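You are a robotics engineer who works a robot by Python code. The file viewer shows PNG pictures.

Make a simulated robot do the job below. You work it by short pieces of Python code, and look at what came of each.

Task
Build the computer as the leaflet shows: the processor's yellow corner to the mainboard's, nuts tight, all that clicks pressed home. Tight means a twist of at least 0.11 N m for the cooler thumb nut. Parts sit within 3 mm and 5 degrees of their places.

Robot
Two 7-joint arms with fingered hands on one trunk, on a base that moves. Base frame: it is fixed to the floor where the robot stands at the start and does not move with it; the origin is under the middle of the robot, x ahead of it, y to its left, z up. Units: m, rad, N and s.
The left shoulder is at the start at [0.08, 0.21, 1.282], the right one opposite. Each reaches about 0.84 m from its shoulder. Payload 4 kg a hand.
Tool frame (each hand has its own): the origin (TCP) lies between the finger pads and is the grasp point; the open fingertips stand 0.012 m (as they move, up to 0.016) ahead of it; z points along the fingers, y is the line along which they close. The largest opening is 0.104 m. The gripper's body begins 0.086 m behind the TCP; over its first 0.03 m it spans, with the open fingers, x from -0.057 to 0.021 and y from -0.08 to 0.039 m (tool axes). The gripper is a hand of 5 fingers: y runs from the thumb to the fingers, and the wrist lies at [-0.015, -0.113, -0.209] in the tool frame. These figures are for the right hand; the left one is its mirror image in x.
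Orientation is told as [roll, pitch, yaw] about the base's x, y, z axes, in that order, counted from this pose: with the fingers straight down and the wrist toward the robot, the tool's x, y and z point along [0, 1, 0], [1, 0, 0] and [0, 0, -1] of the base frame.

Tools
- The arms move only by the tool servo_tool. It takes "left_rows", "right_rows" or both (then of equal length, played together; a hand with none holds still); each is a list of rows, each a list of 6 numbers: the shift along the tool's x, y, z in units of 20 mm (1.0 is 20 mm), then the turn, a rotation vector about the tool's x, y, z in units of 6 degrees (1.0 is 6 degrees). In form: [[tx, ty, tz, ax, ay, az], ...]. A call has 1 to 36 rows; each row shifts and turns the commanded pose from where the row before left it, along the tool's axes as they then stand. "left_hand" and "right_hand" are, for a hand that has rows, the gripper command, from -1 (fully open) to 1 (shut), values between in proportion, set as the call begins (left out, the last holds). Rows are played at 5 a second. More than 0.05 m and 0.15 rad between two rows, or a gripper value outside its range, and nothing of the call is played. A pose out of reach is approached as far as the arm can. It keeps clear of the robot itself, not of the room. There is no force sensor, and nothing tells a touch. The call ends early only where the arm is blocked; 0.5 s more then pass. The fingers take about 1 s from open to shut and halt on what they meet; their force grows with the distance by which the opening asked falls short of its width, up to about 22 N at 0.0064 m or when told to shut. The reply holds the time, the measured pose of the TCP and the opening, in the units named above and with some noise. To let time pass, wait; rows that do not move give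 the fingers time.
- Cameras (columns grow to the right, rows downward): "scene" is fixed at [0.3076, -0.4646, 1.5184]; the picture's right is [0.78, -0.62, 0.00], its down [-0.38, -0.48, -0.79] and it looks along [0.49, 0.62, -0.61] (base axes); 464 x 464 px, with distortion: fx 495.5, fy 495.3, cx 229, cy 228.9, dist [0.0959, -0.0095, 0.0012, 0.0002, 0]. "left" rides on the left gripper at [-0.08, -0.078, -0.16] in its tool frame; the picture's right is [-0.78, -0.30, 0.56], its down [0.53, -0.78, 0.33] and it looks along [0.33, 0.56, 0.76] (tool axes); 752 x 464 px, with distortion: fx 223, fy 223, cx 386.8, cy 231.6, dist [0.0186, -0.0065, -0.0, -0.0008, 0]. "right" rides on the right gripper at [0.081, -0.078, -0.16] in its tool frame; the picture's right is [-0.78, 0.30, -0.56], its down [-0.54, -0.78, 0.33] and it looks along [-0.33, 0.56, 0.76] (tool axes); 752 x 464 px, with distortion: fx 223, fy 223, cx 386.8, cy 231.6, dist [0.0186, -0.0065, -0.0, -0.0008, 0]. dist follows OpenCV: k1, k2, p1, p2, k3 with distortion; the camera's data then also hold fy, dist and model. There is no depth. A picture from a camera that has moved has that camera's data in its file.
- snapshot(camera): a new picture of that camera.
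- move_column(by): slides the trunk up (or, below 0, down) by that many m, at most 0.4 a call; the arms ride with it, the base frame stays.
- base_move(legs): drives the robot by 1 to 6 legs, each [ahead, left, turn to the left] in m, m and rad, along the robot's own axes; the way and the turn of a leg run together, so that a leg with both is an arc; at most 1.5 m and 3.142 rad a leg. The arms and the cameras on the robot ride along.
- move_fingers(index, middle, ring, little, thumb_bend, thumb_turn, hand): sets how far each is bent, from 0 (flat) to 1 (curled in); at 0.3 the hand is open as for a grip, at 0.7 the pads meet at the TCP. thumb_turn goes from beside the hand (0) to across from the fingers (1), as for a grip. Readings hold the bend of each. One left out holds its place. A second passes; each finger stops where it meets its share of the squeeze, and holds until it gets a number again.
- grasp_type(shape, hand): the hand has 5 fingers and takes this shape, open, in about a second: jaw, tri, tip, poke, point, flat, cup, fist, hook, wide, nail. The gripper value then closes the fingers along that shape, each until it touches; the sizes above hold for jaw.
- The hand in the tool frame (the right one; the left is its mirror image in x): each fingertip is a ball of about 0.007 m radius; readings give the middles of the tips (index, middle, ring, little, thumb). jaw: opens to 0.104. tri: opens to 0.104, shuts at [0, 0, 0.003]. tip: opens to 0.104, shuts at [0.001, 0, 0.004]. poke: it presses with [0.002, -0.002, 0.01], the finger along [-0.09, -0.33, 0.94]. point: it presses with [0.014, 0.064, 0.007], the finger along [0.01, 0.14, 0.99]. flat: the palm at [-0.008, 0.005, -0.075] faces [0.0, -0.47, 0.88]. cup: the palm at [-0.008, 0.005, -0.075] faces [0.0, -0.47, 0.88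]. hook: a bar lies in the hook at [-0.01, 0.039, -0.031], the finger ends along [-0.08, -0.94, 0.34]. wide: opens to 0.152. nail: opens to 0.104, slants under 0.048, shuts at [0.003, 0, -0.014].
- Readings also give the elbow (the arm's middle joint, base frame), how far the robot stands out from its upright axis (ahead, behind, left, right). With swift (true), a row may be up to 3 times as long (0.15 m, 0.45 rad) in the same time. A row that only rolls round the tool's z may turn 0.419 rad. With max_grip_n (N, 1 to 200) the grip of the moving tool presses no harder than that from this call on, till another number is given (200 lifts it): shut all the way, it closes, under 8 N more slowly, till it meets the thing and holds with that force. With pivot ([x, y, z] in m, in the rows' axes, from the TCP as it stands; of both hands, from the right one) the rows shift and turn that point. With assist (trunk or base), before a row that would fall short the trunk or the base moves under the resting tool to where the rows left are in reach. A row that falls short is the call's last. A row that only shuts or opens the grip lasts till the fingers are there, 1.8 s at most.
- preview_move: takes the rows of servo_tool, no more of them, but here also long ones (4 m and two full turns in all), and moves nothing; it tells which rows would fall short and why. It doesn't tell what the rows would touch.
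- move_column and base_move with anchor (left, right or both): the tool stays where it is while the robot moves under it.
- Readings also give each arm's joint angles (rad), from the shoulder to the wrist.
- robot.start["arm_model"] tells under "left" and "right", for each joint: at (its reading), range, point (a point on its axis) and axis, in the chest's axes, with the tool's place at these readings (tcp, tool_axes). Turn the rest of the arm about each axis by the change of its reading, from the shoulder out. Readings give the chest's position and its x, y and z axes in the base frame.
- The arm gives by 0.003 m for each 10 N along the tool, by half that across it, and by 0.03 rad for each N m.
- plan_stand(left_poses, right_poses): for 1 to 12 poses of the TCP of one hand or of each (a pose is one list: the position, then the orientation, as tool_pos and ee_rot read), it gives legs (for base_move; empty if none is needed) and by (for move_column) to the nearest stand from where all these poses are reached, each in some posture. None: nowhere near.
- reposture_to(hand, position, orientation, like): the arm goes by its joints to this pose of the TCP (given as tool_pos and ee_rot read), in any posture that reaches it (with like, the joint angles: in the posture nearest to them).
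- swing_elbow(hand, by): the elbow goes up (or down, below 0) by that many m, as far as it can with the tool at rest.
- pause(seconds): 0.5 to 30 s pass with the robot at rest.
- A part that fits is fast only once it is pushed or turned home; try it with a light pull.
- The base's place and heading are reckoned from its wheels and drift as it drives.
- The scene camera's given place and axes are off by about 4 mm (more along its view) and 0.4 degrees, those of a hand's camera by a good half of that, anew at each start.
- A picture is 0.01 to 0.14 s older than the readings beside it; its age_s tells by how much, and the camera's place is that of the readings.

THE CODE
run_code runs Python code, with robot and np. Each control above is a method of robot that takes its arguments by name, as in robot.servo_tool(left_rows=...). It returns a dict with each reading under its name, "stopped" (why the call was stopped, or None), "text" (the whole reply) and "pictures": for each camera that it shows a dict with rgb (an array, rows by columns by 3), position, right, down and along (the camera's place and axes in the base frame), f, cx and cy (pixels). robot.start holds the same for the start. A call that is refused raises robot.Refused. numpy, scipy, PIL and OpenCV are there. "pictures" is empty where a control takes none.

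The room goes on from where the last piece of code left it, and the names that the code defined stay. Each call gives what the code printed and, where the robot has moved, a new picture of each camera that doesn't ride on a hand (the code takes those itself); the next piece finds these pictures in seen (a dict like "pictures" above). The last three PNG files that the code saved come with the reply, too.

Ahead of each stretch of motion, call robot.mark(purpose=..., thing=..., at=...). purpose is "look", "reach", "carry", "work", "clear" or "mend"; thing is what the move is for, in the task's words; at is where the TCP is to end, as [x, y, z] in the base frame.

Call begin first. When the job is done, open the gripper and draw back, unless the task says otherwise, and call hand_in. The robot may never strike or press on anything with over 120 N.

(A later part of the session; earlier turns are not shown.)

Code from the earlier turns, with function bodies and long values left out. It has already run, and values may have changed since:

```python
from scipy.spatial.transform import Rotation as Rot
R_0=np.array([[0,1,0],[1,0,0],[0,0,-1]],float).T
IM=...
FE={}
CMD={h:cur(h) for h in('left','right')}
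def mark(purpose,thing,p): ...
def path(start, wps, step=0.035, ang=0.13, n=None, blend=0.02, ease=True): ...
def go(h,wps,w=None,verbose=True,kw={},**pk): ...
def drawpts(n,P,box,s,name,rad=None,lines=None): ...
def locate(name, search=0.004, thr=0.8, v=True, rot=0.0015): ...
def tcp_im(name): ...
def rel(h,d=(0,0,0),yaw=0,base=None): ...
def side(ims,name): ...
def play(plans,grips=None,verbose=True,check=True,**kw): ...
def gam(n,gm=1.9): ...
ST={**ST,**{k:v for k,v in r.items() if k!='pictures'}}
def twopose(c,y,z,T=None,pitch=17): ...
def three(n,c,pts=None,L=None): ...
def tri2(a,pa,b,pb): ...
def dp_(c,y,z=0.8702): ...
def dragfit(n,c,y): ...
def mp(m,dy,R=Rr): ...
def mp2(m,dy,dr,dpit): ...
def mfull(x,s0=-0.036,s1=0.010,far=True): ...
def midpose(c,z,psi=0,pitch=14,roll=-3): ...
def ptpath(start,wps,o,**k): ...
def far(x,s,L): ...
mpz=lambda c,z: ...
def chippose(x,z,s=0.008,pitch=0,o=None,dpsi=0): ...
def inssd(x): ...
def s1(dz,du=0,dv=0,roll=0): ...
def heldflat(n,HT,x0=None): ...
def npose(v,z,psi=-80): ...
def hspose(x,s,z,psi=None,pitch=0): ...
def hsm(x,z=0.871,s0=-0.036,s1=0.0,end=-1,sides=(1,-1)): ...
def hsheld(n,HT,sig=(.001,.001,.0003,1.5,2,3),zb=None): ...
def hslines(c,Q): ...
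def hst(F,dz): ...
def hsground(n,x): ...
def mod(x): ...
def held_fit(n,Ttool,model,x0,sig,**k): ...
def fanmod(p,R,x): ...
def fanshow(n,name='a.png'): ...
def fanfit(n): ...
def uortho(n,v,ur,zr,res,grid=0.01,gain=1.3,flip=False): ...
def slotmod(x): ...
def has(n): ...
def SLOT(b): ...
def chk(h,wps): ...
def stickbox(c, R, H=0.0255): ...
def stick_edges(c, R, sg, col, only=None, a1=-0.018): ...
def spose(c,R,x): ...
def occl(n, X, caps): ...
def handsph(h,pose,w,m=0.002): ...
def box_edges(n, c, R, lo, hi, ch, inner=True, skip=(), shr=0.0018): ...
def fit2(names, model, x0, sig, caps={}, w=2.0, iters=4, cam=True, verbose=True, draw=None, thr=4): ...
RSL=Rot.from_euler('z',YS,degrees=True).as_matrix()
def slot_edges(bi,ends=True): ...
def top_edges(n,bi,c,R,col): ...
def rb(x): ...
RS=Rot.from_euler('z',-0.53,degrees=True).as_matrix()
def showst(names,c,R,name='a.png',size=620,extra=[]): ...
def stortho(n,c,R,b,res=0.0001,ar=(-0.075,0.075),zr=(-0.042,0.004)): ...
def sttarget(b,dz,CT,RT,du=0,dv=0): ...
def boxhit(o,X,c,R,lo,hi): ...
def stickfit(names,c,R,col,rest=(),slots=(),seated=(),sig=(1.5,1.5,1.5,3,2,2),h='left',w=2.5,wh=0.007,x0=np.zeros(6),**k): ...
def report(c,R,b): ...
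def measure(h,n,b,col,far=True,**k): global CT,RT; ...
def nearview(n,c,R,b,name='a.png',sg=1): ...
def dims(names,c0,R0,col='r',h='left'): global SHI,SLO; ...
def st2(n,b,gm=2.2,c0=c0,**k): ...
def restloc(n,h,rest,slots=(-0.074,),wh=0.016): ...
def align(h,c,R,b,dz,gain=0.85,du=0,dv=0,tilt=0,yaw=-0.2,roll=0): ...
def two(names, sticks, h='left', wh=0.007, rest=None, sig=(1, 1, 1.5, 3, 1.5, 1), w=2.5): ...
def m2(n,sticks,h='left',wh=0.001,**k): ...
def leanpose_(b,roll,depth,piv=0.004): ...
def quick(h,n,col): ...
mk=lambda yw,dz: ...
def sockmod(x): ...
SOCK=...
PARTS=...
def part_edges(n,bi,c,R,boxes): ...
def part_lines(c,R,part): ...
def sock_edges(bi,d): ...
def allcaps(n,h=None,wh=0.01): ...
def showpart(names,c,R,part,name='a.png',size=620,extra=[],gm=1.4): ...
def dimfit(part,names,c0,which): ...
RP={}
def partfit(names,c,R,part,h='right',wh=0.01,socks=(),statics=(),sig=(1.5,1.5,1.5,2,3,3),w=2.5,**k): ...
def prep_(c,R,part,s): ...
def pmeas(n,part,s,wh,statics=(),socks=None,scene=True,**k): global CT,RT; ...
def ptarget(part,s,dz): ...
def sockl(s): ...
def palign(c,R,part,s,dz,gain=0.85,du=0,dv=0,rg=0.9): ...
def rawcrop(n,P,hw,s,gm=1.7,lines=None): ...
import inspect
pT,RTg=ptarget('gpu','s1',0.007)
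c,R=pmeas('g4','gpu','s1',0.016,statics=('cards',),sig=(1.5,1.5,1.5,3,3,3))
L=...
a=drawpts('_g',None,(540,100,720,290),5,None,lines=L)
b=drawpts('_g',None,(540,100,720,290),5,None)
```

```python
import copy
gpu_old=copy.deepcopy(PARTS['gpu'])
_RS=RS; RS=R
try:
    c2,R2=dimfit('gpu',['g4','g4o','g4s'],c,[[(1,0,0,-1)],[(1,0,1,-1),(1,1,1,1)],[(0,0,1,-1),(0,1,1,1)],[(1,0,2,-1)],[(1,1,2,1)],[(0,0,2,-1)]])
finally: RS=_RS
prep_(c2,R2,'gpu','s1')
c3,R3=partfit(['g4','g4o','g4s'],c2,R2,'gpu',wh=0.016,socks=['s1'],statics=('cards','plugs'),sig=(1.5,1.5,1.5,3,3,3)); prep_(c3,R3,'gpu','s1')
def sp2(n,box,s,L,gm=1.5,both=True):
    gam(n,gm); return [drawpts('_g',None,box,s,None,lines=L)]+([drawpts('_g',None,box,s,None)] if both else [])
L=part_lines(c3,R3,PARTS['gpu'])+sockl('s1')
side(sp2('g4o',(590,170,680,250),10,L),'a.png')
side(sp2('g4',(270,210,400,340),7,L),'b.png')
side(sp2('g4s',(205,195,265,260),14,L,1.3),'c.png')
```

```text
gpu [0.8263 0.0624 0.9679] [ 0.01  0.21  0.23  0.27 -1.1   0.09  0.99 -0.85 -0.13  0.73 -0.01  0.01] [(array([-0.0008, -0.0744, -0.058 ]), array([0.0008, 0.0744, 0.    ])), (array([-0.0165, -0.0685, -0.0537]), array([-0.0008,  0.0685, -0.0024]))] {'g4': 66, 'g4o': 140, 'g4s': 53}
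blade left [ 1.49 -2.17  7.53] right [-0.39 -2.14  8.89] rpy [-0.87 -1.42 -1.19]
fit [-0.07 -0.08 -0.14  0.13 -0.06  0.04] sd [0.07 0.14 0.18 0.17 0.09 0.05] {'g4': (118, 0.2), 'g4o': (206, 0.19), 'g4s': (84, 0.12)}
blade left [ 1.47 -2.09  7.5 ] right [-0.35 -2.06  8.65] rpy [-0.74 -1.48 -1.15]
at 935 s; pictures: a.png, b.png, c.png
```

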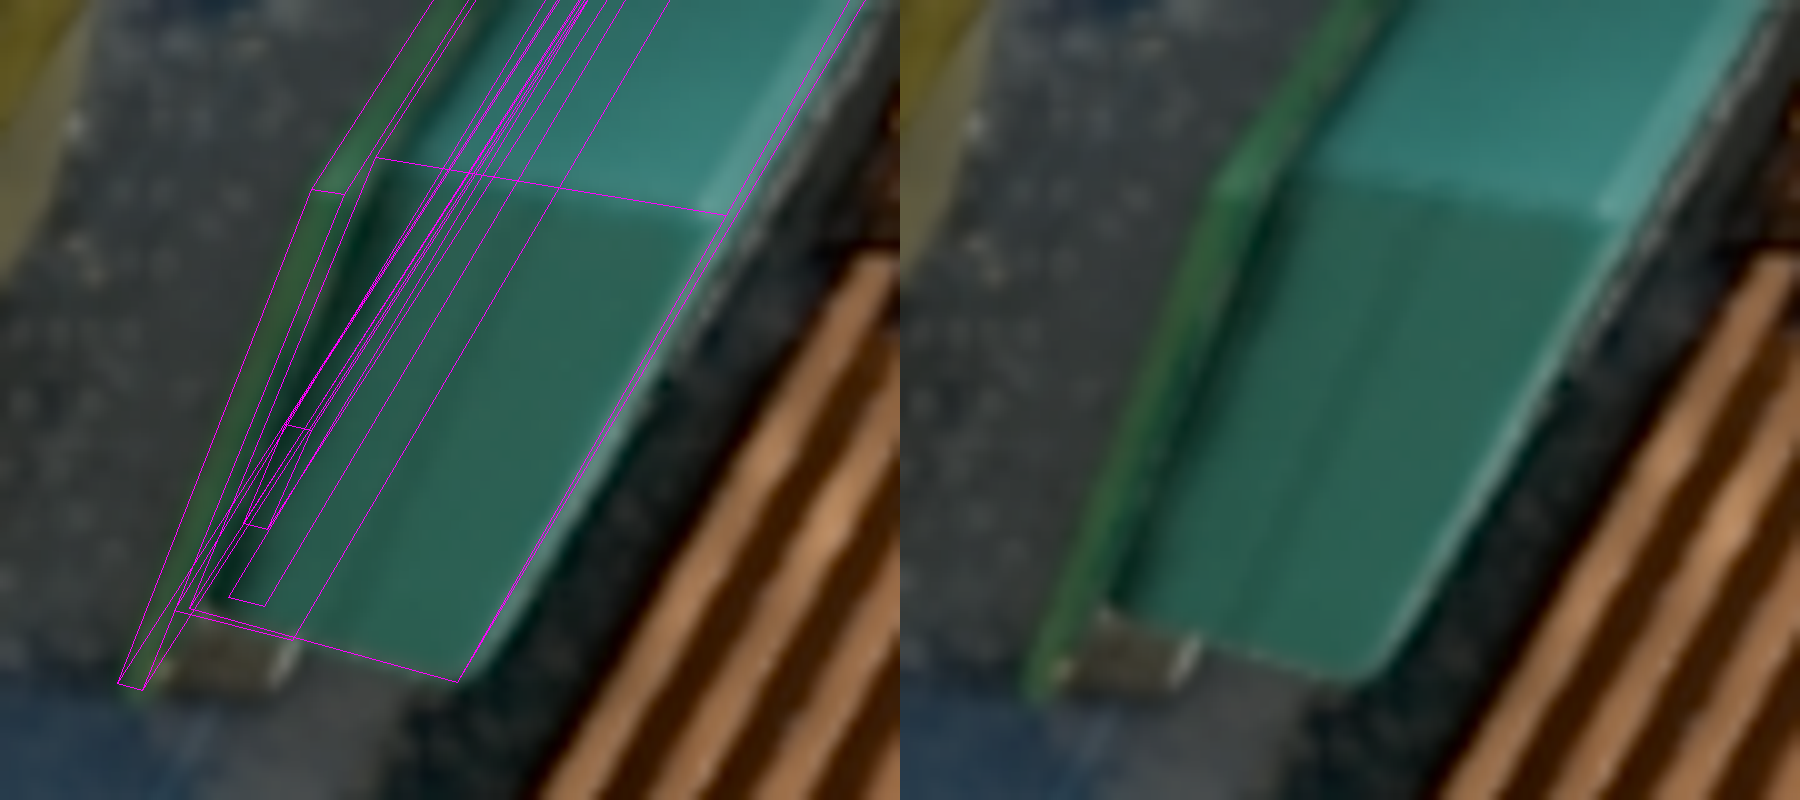

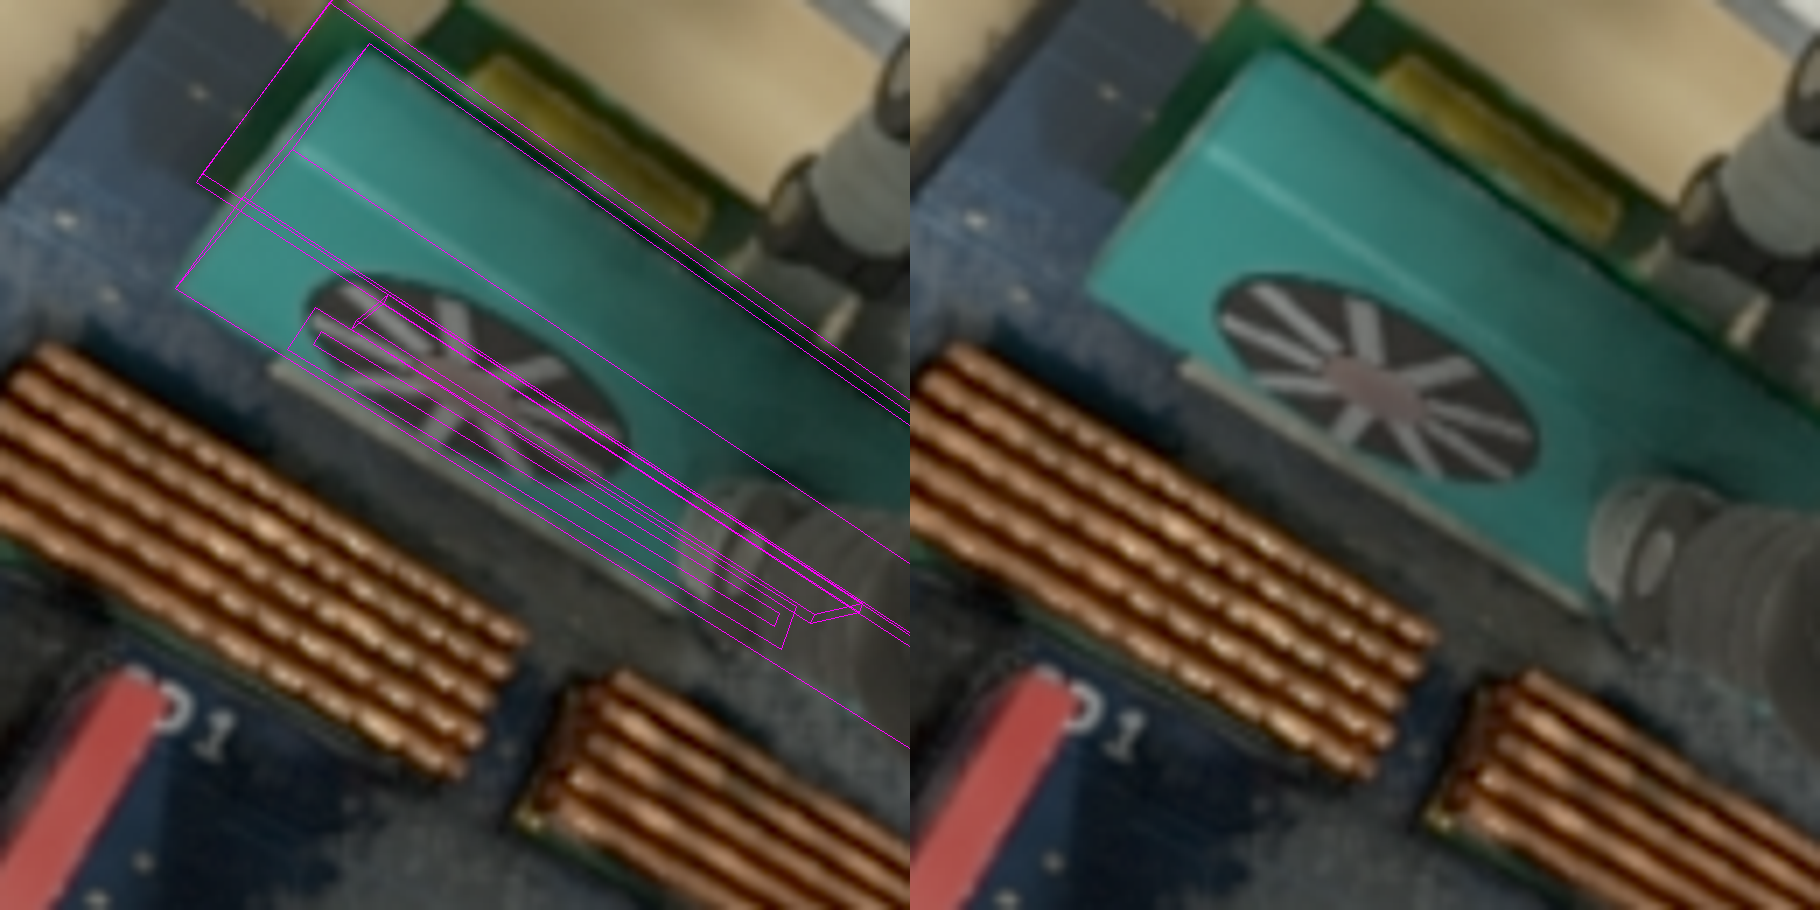

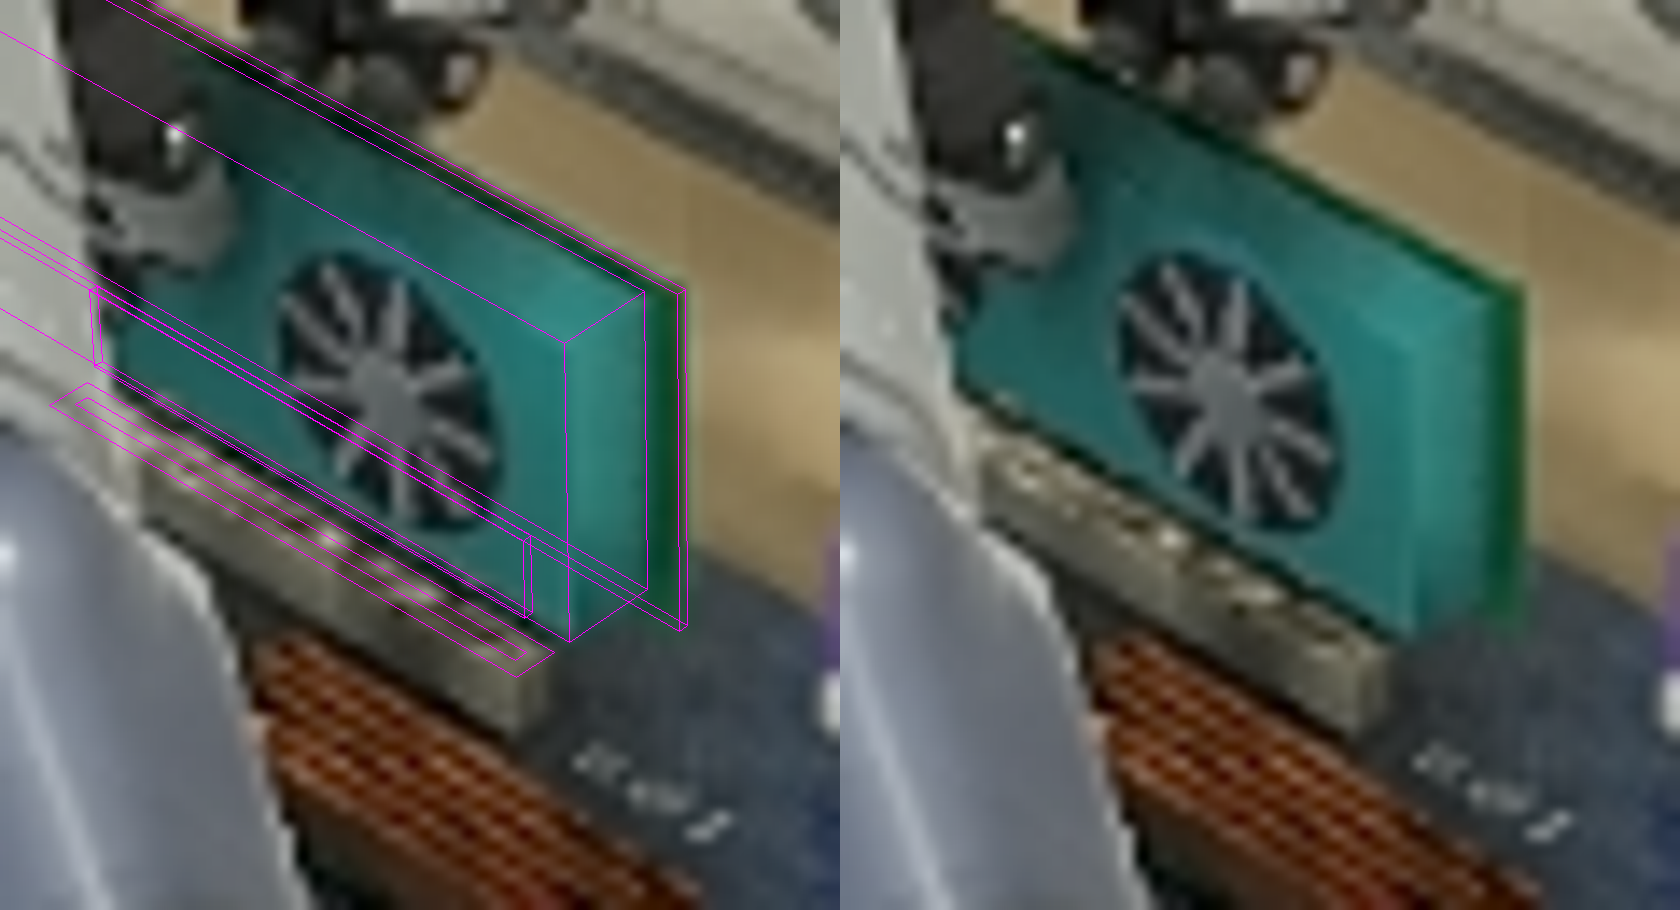

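```python
c,R=c3,R3
p,Rt=tcp_im('g4'); CT=Rt.T@(c-p); RT=Rt.T@R
def palign2(c,R,part,s,dz,roll=0,pitch=0,gain=0.85,du=0,dv=0,rg=0.9):
    Rg=RSL@Rot.from_euler('xy',[roll,pitch],degrees=True).as_matrix()
    rv=Rot.from_matrix(Rg@R.T).as_rotvec()*rg; Q=Rot.from_rotvec(rv).as_matrix()
    tb=c+R@[0,0,-PARTS[part]['H']]; d=SOCK[s][0]+[du,dv,dz]-tb; d[:2]*=gain
    p,Rc_=CMD['right']; return (tb+Q@(p-tb)+d,Q@Rc_)
go('right',[palign2(c,R,'gpu','s1',0.003,roll=-1.0,gain=0.9,rg=1.0)],n=2)
print(np.round(np.array(ST['right_fingertips']),4))
c,R=pmeas('g5','gpu','s1',0.016,statics=('cards','plugs'),sig=(1.5,1.5,1.5,3,3,3))
L=part_lines(c,R,PARTS['gpu'])+sockl('s1')
side(sp2('g5o',(590,170,680,250),10,L),'a.png')
side(sp2('g5s',(205,195,265,260),14,L,1.3),'c.png')
```

```text
right pos [0.8205 0.0655 0.9556] rpy [-0.18 -0.7   2.81] w 0.0109 cmd-meas [ 0.9  0.7 -1.2] [-0.31  0.28 -0.07] t 935.8
[[ 0.0085  0.0124  0.005 ]
 [-0.0088  0.0113  0.0038]
 [-0.0251 -0.0039 -0.0644]
 [-0.0373 -0.0059 -0.0718]
 [ 0.     -0.0143  0.0035]]
fit [-0.1   0.05  0.11  0.15  0.18  0.11] sd [0.07 0.15 0.2  0.2  0.1  0.05] {'g5': (118, 0.17), 'g5o': (181, 0.28), 'g5s': (82, 0.2)}
blade left [-0.32  0.19  2.17] right [-0.55  0.2   3.38] rpy [-0.78  0.2  -0.15]
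true-cmd [-1.2 -0.8  0.4] w 0.0109 CT [-1.2  7.2 -7.6]
at 936 s; pictures: scene, a.png, c.png
```

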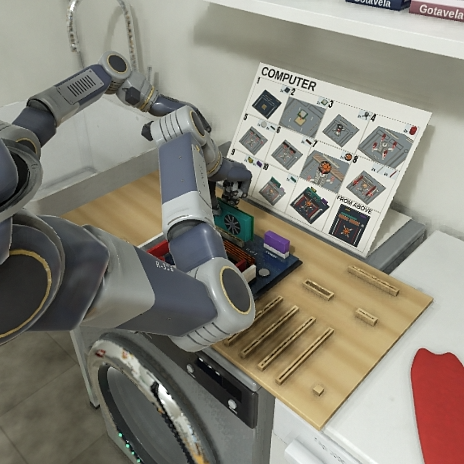

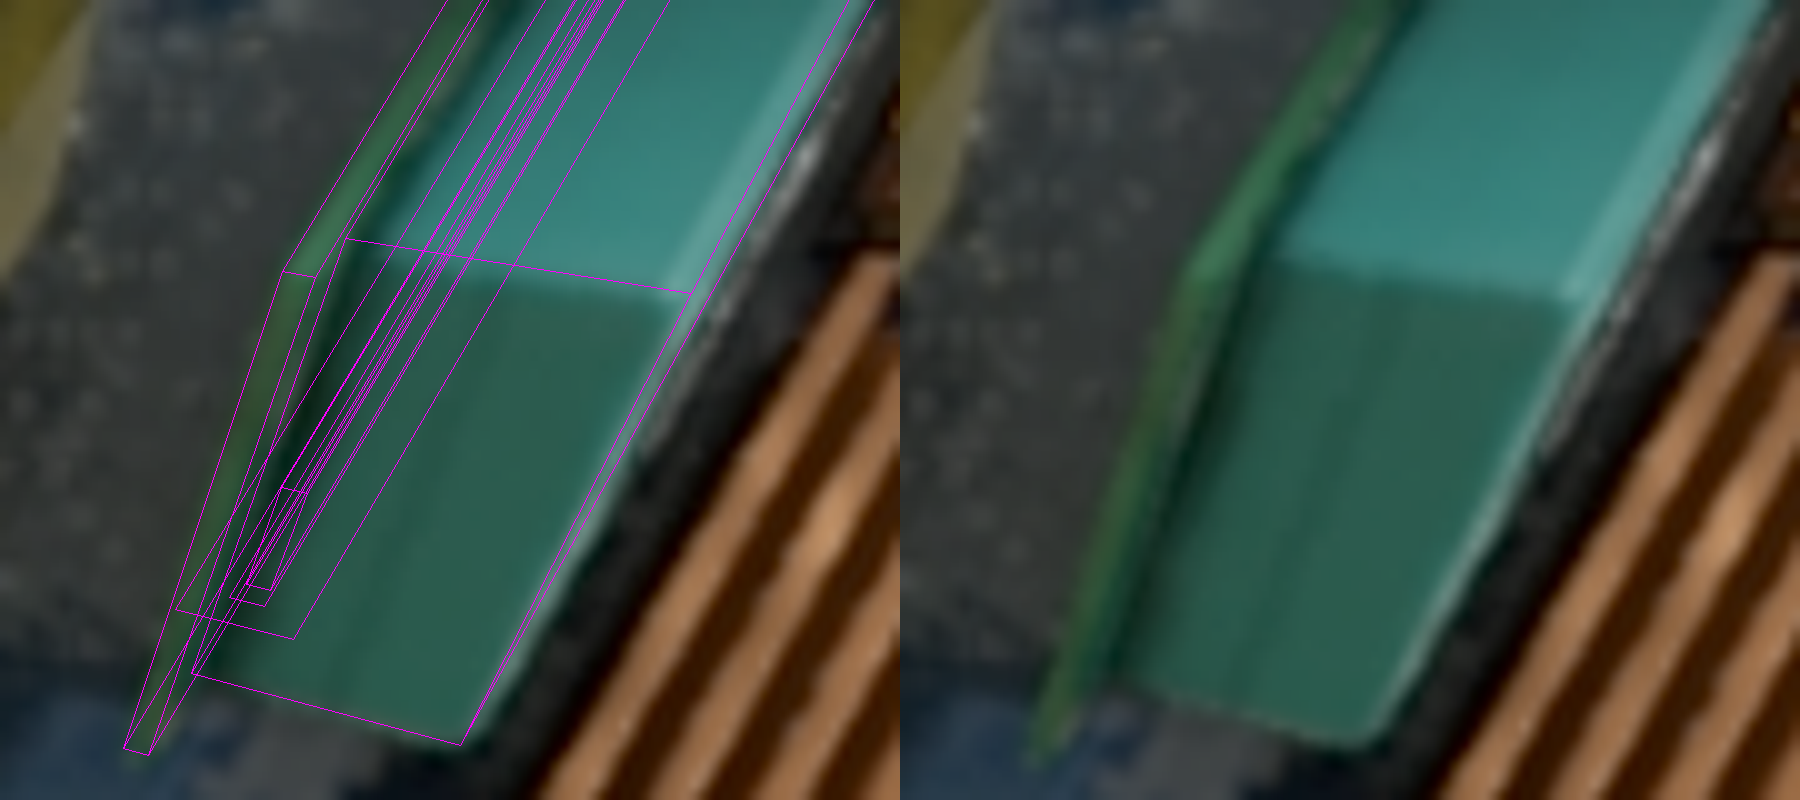

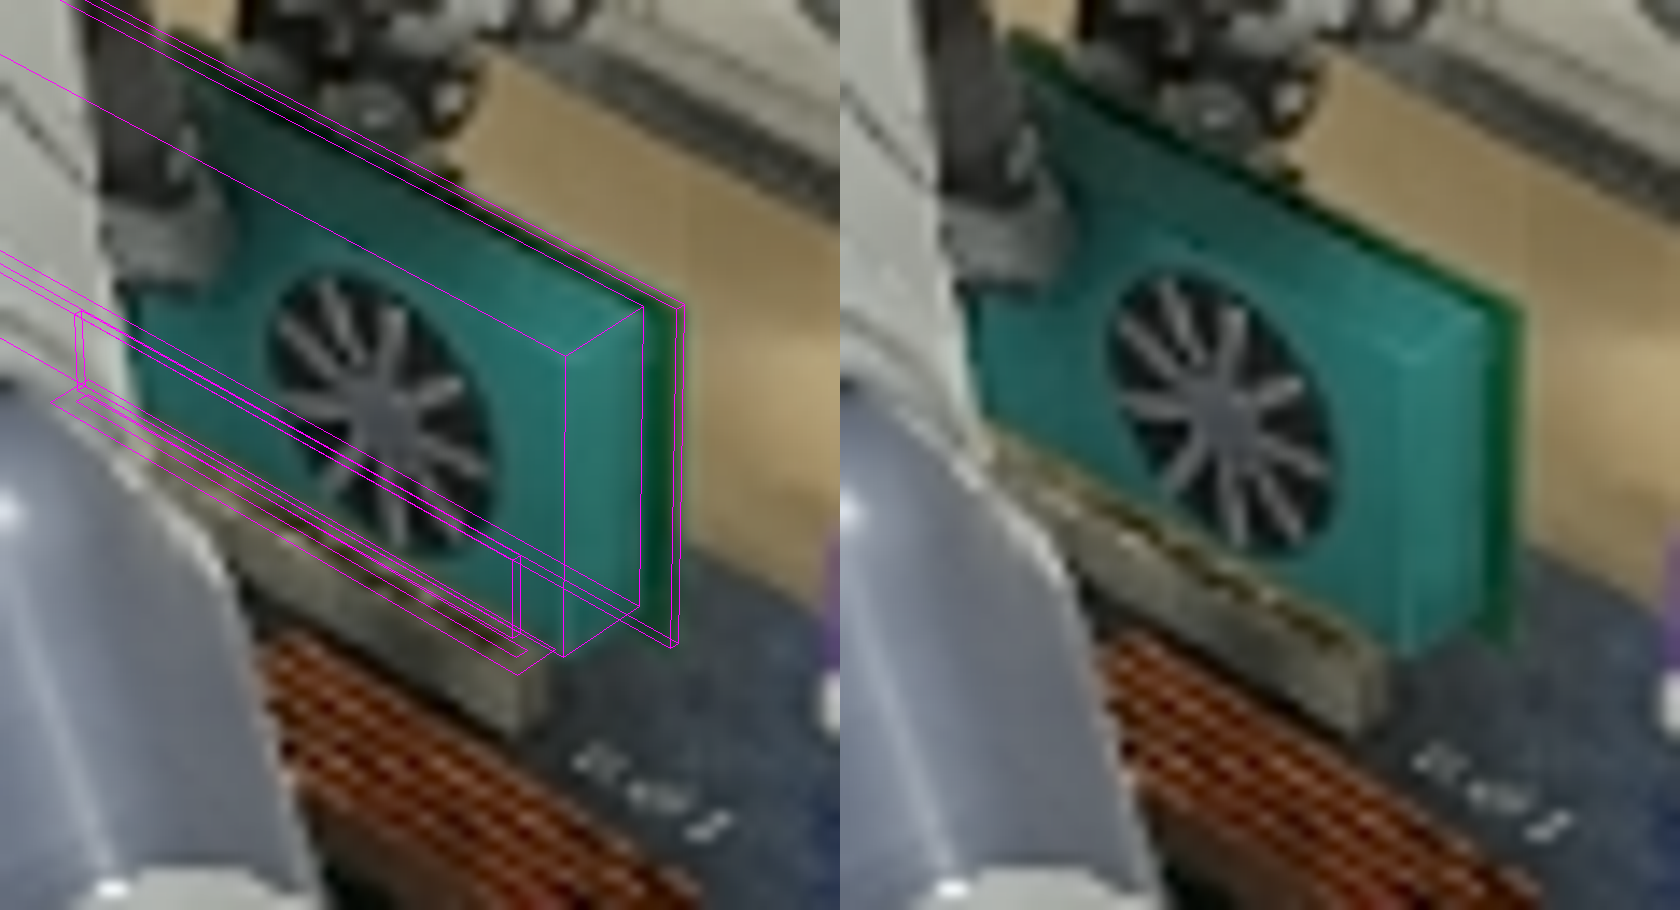

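```python
a=palign2(c,R,'gpu','s1',0.001,roll=-0.8,gain=1.0,rg=1.0,du=0.0001,dv=-0.0001)
b=rel('right',(0,0,-0.0045),base=a)
play({'right':[a,rel('right',(0,0,-0.0022),base=a),b]})
print(np.round(np.array(ST['right_fingertips']),4))
c,R=pmeas('g6','gpu','s1',0.016,statics=('cards','plugs'),socks=[],sig=(1.5,1.5,2,3,3,3),w=3)
L=part_lines(c,R,PARTS['gpu'])+sockl('s1')
side(sp2('g6o',(590,175,680,255),10,L),'a.png')
side(sp2('g6s',(205,195,265,260),14,L,1.3),'c.png')
```

```text
right pos [0.8212 0.0658 0.9494] rpy [-0.21 -0.74  2.83] w 0.011 cmd-meas [ 0.5  0.1 -1.3] [-0.3   0.13  0.06] t 936.7
[[ 0.0085  0.0124  0.005 ]
 [-0.0088  0.0113  0.0038]
 [-0.0251 -0.0039 -0.0644]
 [-0.0373 -0.0059 -0.0718]
 [-0.0009 -0.0145  0.0035]]
fit [-0.04  0.24 -0.09 -0.4  -0.27  0.19] sd [0.07 0.16 0.2  0.19 0.1  0.05] {'g6': (116, 0.18), 'g6o': (163, 0.2), 'g6s': (83, 0.1)}
blade left [ 0.99 -0.05 -3.73] right [ 1.13 -0.03 -1.99] rpy [-1.12 -0.17  0.09]
true-cmd [-0.5 -0.5  1.1] w 0.011 CT [-1.   7.2 -7.5]
at 937 s; pictures: scene, a.png, c.png
```

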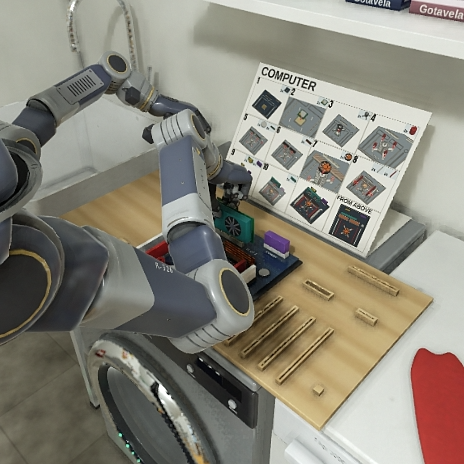

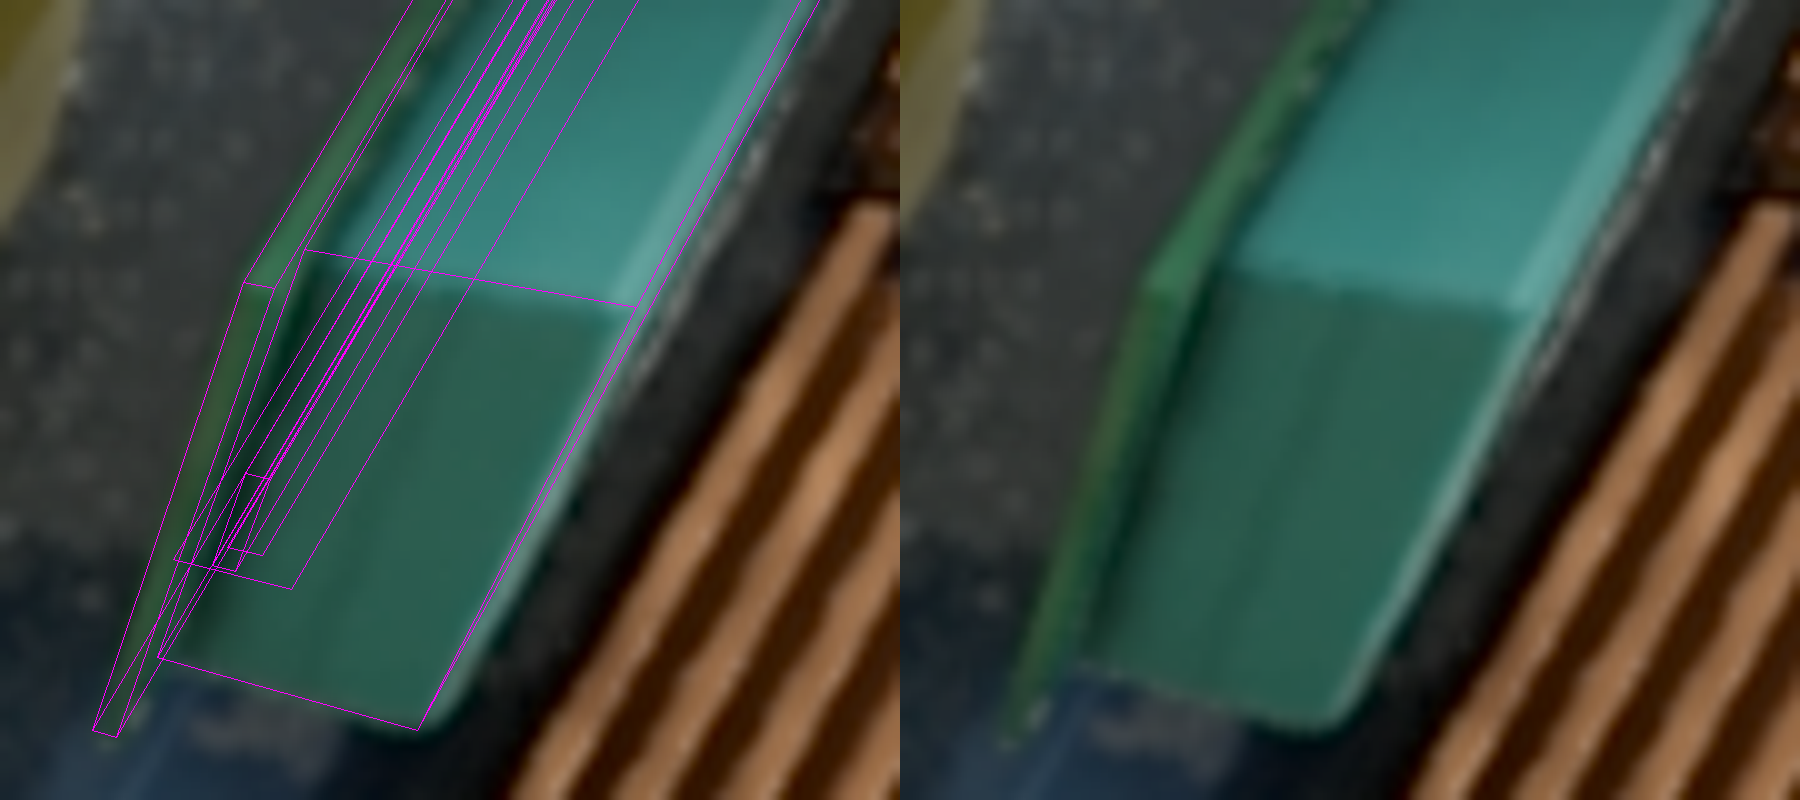

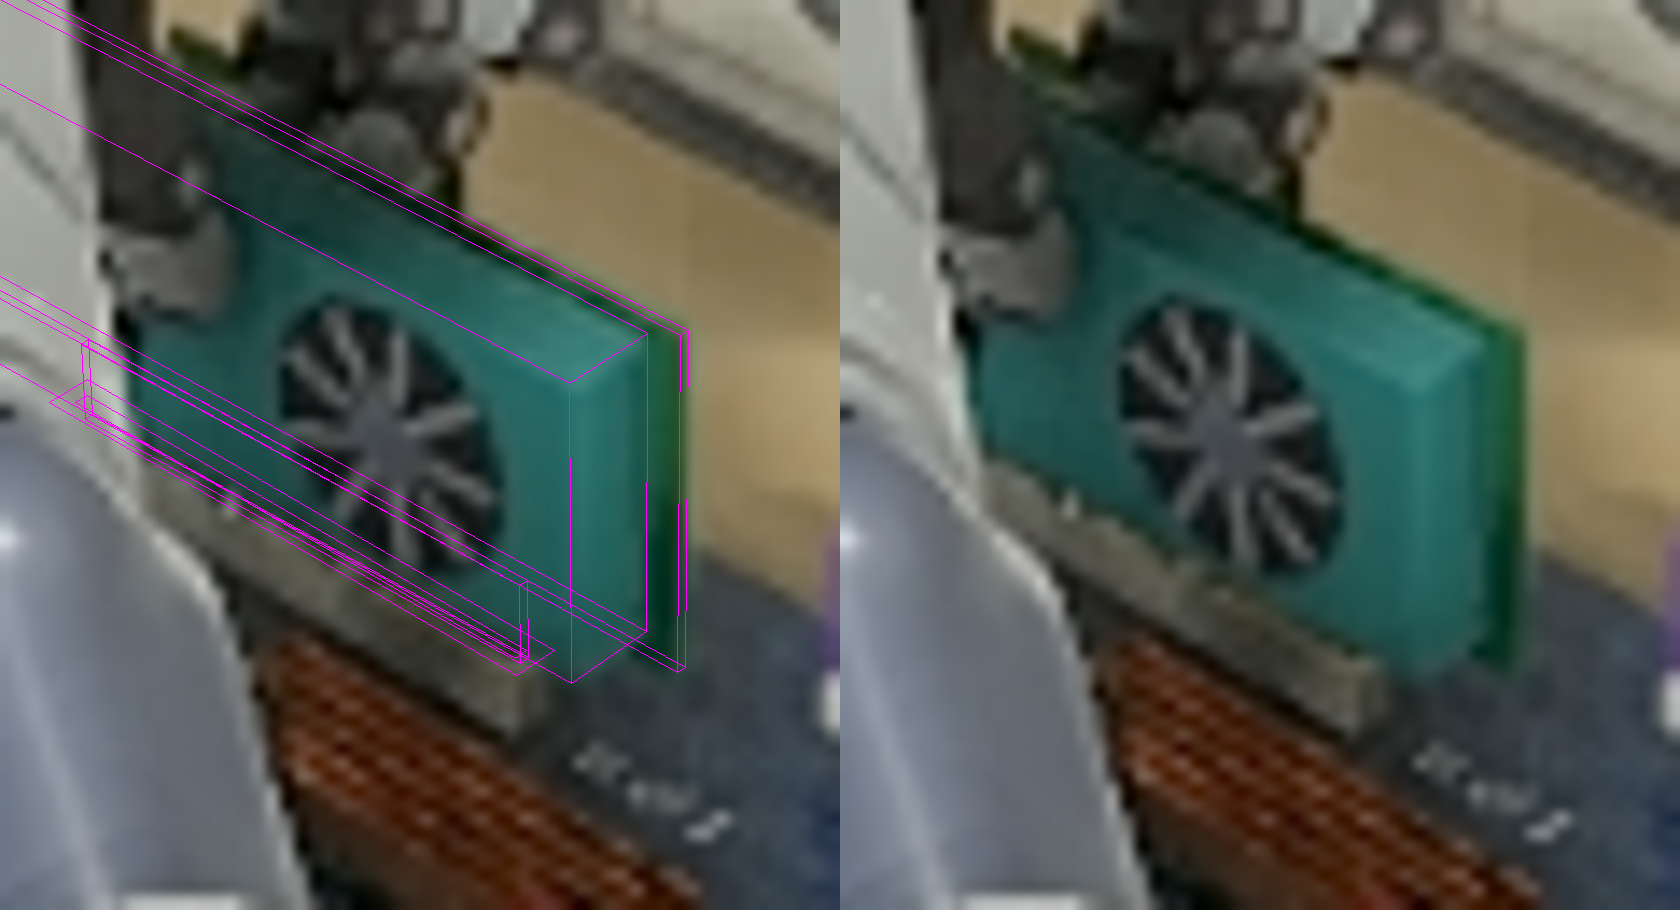

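```python
a=palign2(c,R,'gpu','s1',-0.0085,roll=0,gain=0.4,rg=0.9)
mark('work','graphics card',ptarget('gpu','s1',-0.011)[0])
go('right',[a],n=3)
print(np.round(np.array(ST['right_fingertips']),4))
c,R=pmeas('g7','gpu','s1',0.016,statics=('cards','plugs'),socks=[],sig=(1.5,1.5,2,3,3,3),w=3)
L=part_lines(c,R,PARTS['gpu'])+sockl('s1')
side(sp2('g7o',(585,178,675,258),10,L),'a.png')
side(sp2('g7s',(205,195,265,260),14,L,1.3),'c.png')
```

```text
right pos [0.821  0.0634 0.9424] rpy [ 0.37 -0.63  3.14] w 0.0111 cmd-meas [0.5 1.4 0.1] [ 0.13  0.13 -0.33] t 937.6
[[ 0.0094  0.0129  0.0031]
 [-0.0088  0.0113  0.0038]
 [-0.0251 -0.0039 -0.0644]
 [-0.0373 -0.0059 -0.0718]
 [-0.0009 -0.0145  0.0035]]
fit [-0.1  -0.14  0.53  1.16  0.32  0.15] sd [0.07 0.15 0.22 0.24 0.09 0.05] {'g7': (124, 0.2), 'g7o': (164, 0.19), 'g7s': (85, 0.19)}
blade left [-0.62  0.07 -8.52] right [ 0.24  0.08 -9.5 ] rpy [0.63 0.26 0.56]
true-cmd [-0.9 -1.3 -0. ] w 0.0111 CT [-1.1  7.1 -8.1]
at 938 s; pictures: scene, a.png, c.png
```

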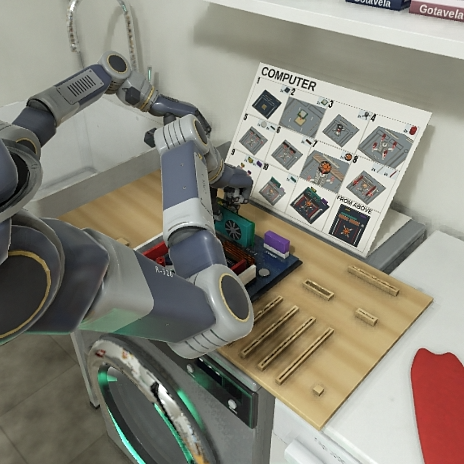

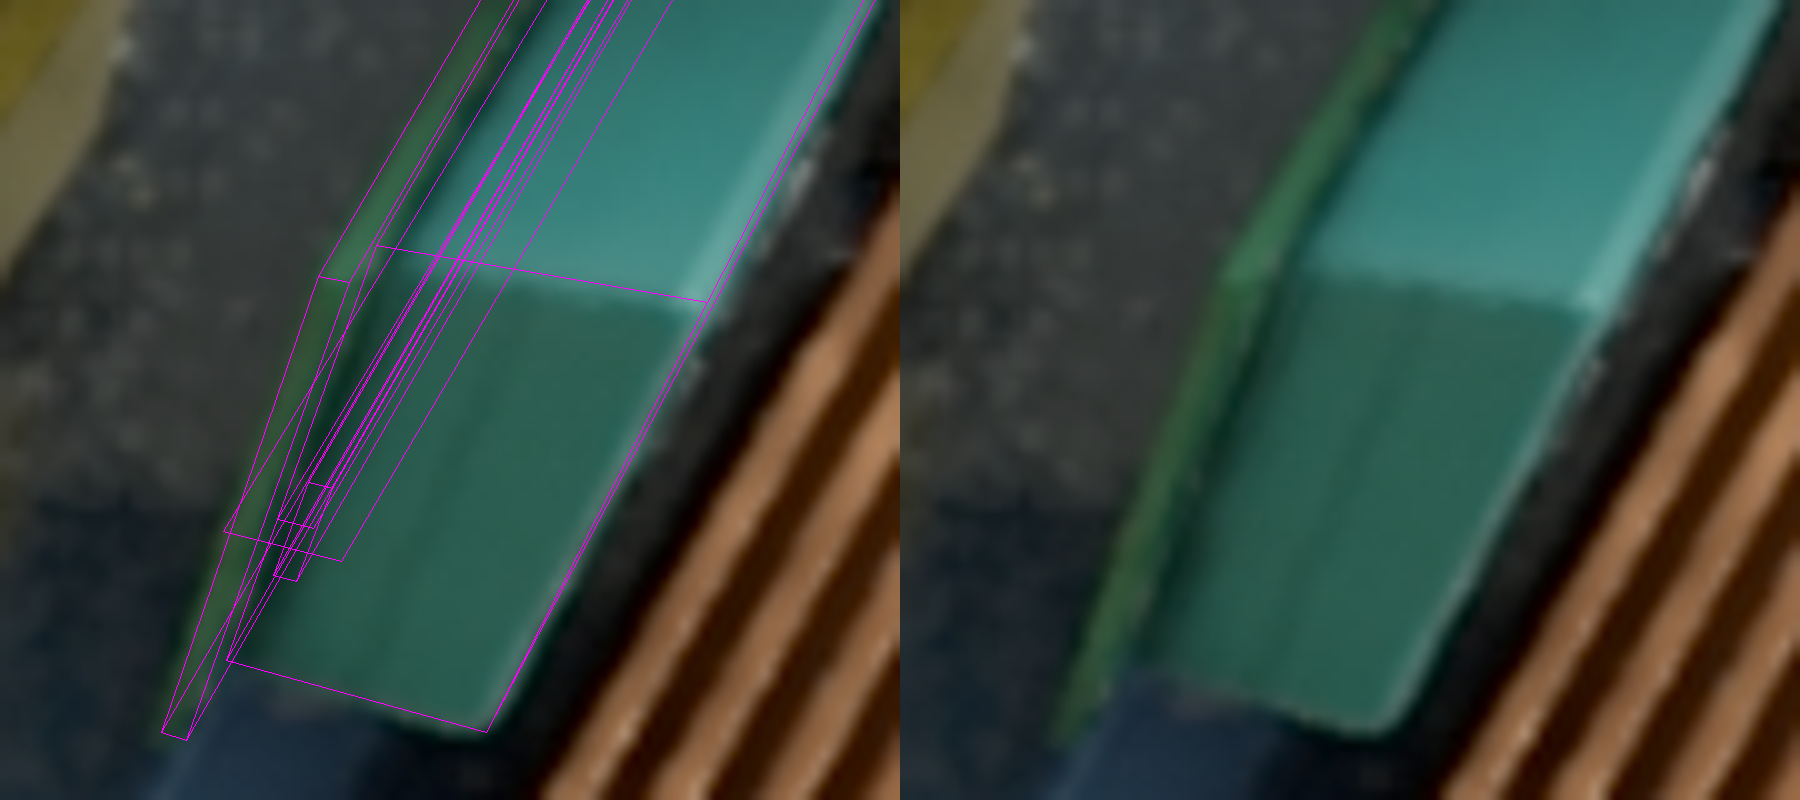

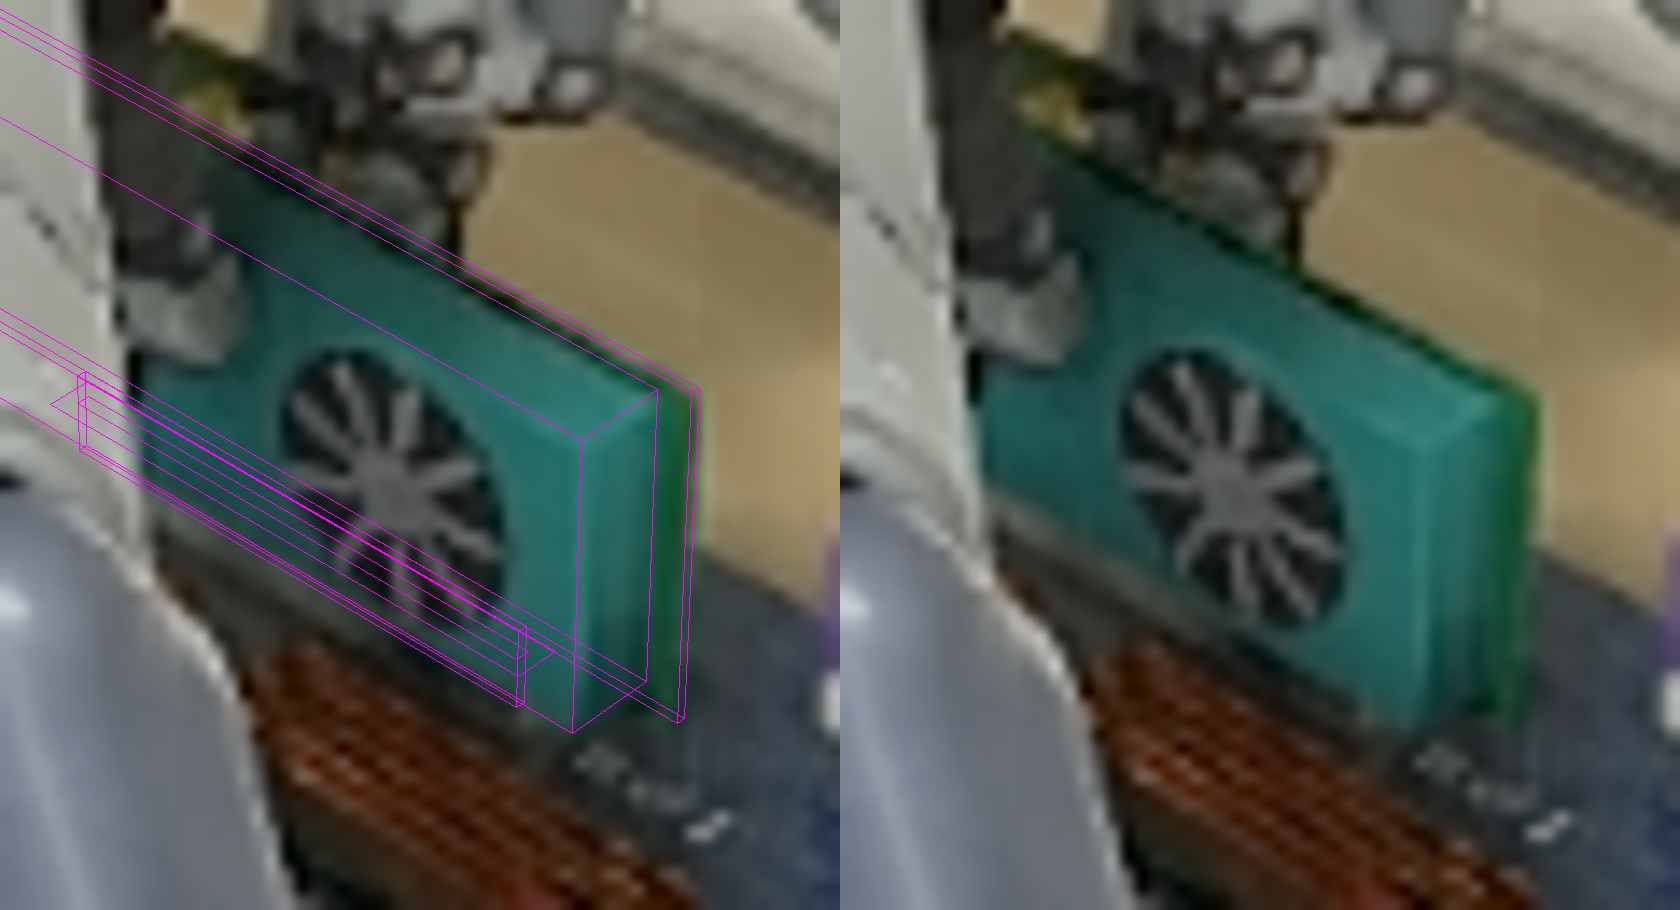

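```python
GP0=CMD['right']
a=rel('right',(0,0.0004,-0.008),yaw=-0.3)
play({'right':path(CMD['right'],[a],n=4)},{'right':1.0},max_grip_n=200)
print(np.round(np.array(ST['right_fingertips']),4))
c,R=pmeas('g8','gpu','s1',0.016,statics=('cards','plugs'),socks=[],sig=(1.5,1.5,2,3,3,3),w=3)
L=part_lines(c,R,PARTS['gpu'])+sockl('s1')
side(sp2('g8o',(585,178,675,258),10,L),'a.png')
side(sp2('g8s',(205,195,265,260),14,L,1.3),'c.png')
```

```text
right pos [0.8199 0.0632 0.9404] rpy [ 0.54 -0.95  2.68] w 0.0108 cmd-meas [ 1.6  1.9 -5.8] [-0.04  0.45 -0.18] t 938.8
[[ 0.0101  0.0118  0.0024]
 [-0.0082  0.0109  0.0041]
 [-0.0251 -0.0039 -0.0644]
 [-0.0373 -0.0059 -0.0718]
 [ 0.0014 -0.0148  0.0027]]
fit [-0.22  0.82  0.09 -0.55  0.25  0.44] sd [0.08 0.17 0.22 0.22 0.1  0.05] {'g8': (120, 0.21), 'g8o': (152, 0.2), 'g8s': (88, 0.17)}
blade left [ -0.29   0.66 -11.13] right [  0.49   0.66 -11.53] rpy [0.26 0.16 0.51]
true-cmd [-0.5 -1.4  5.5] w 0.0108 CT [-0.3  7.  -8.2]
at 939 s; pictures: scene, a.png, c.png
```

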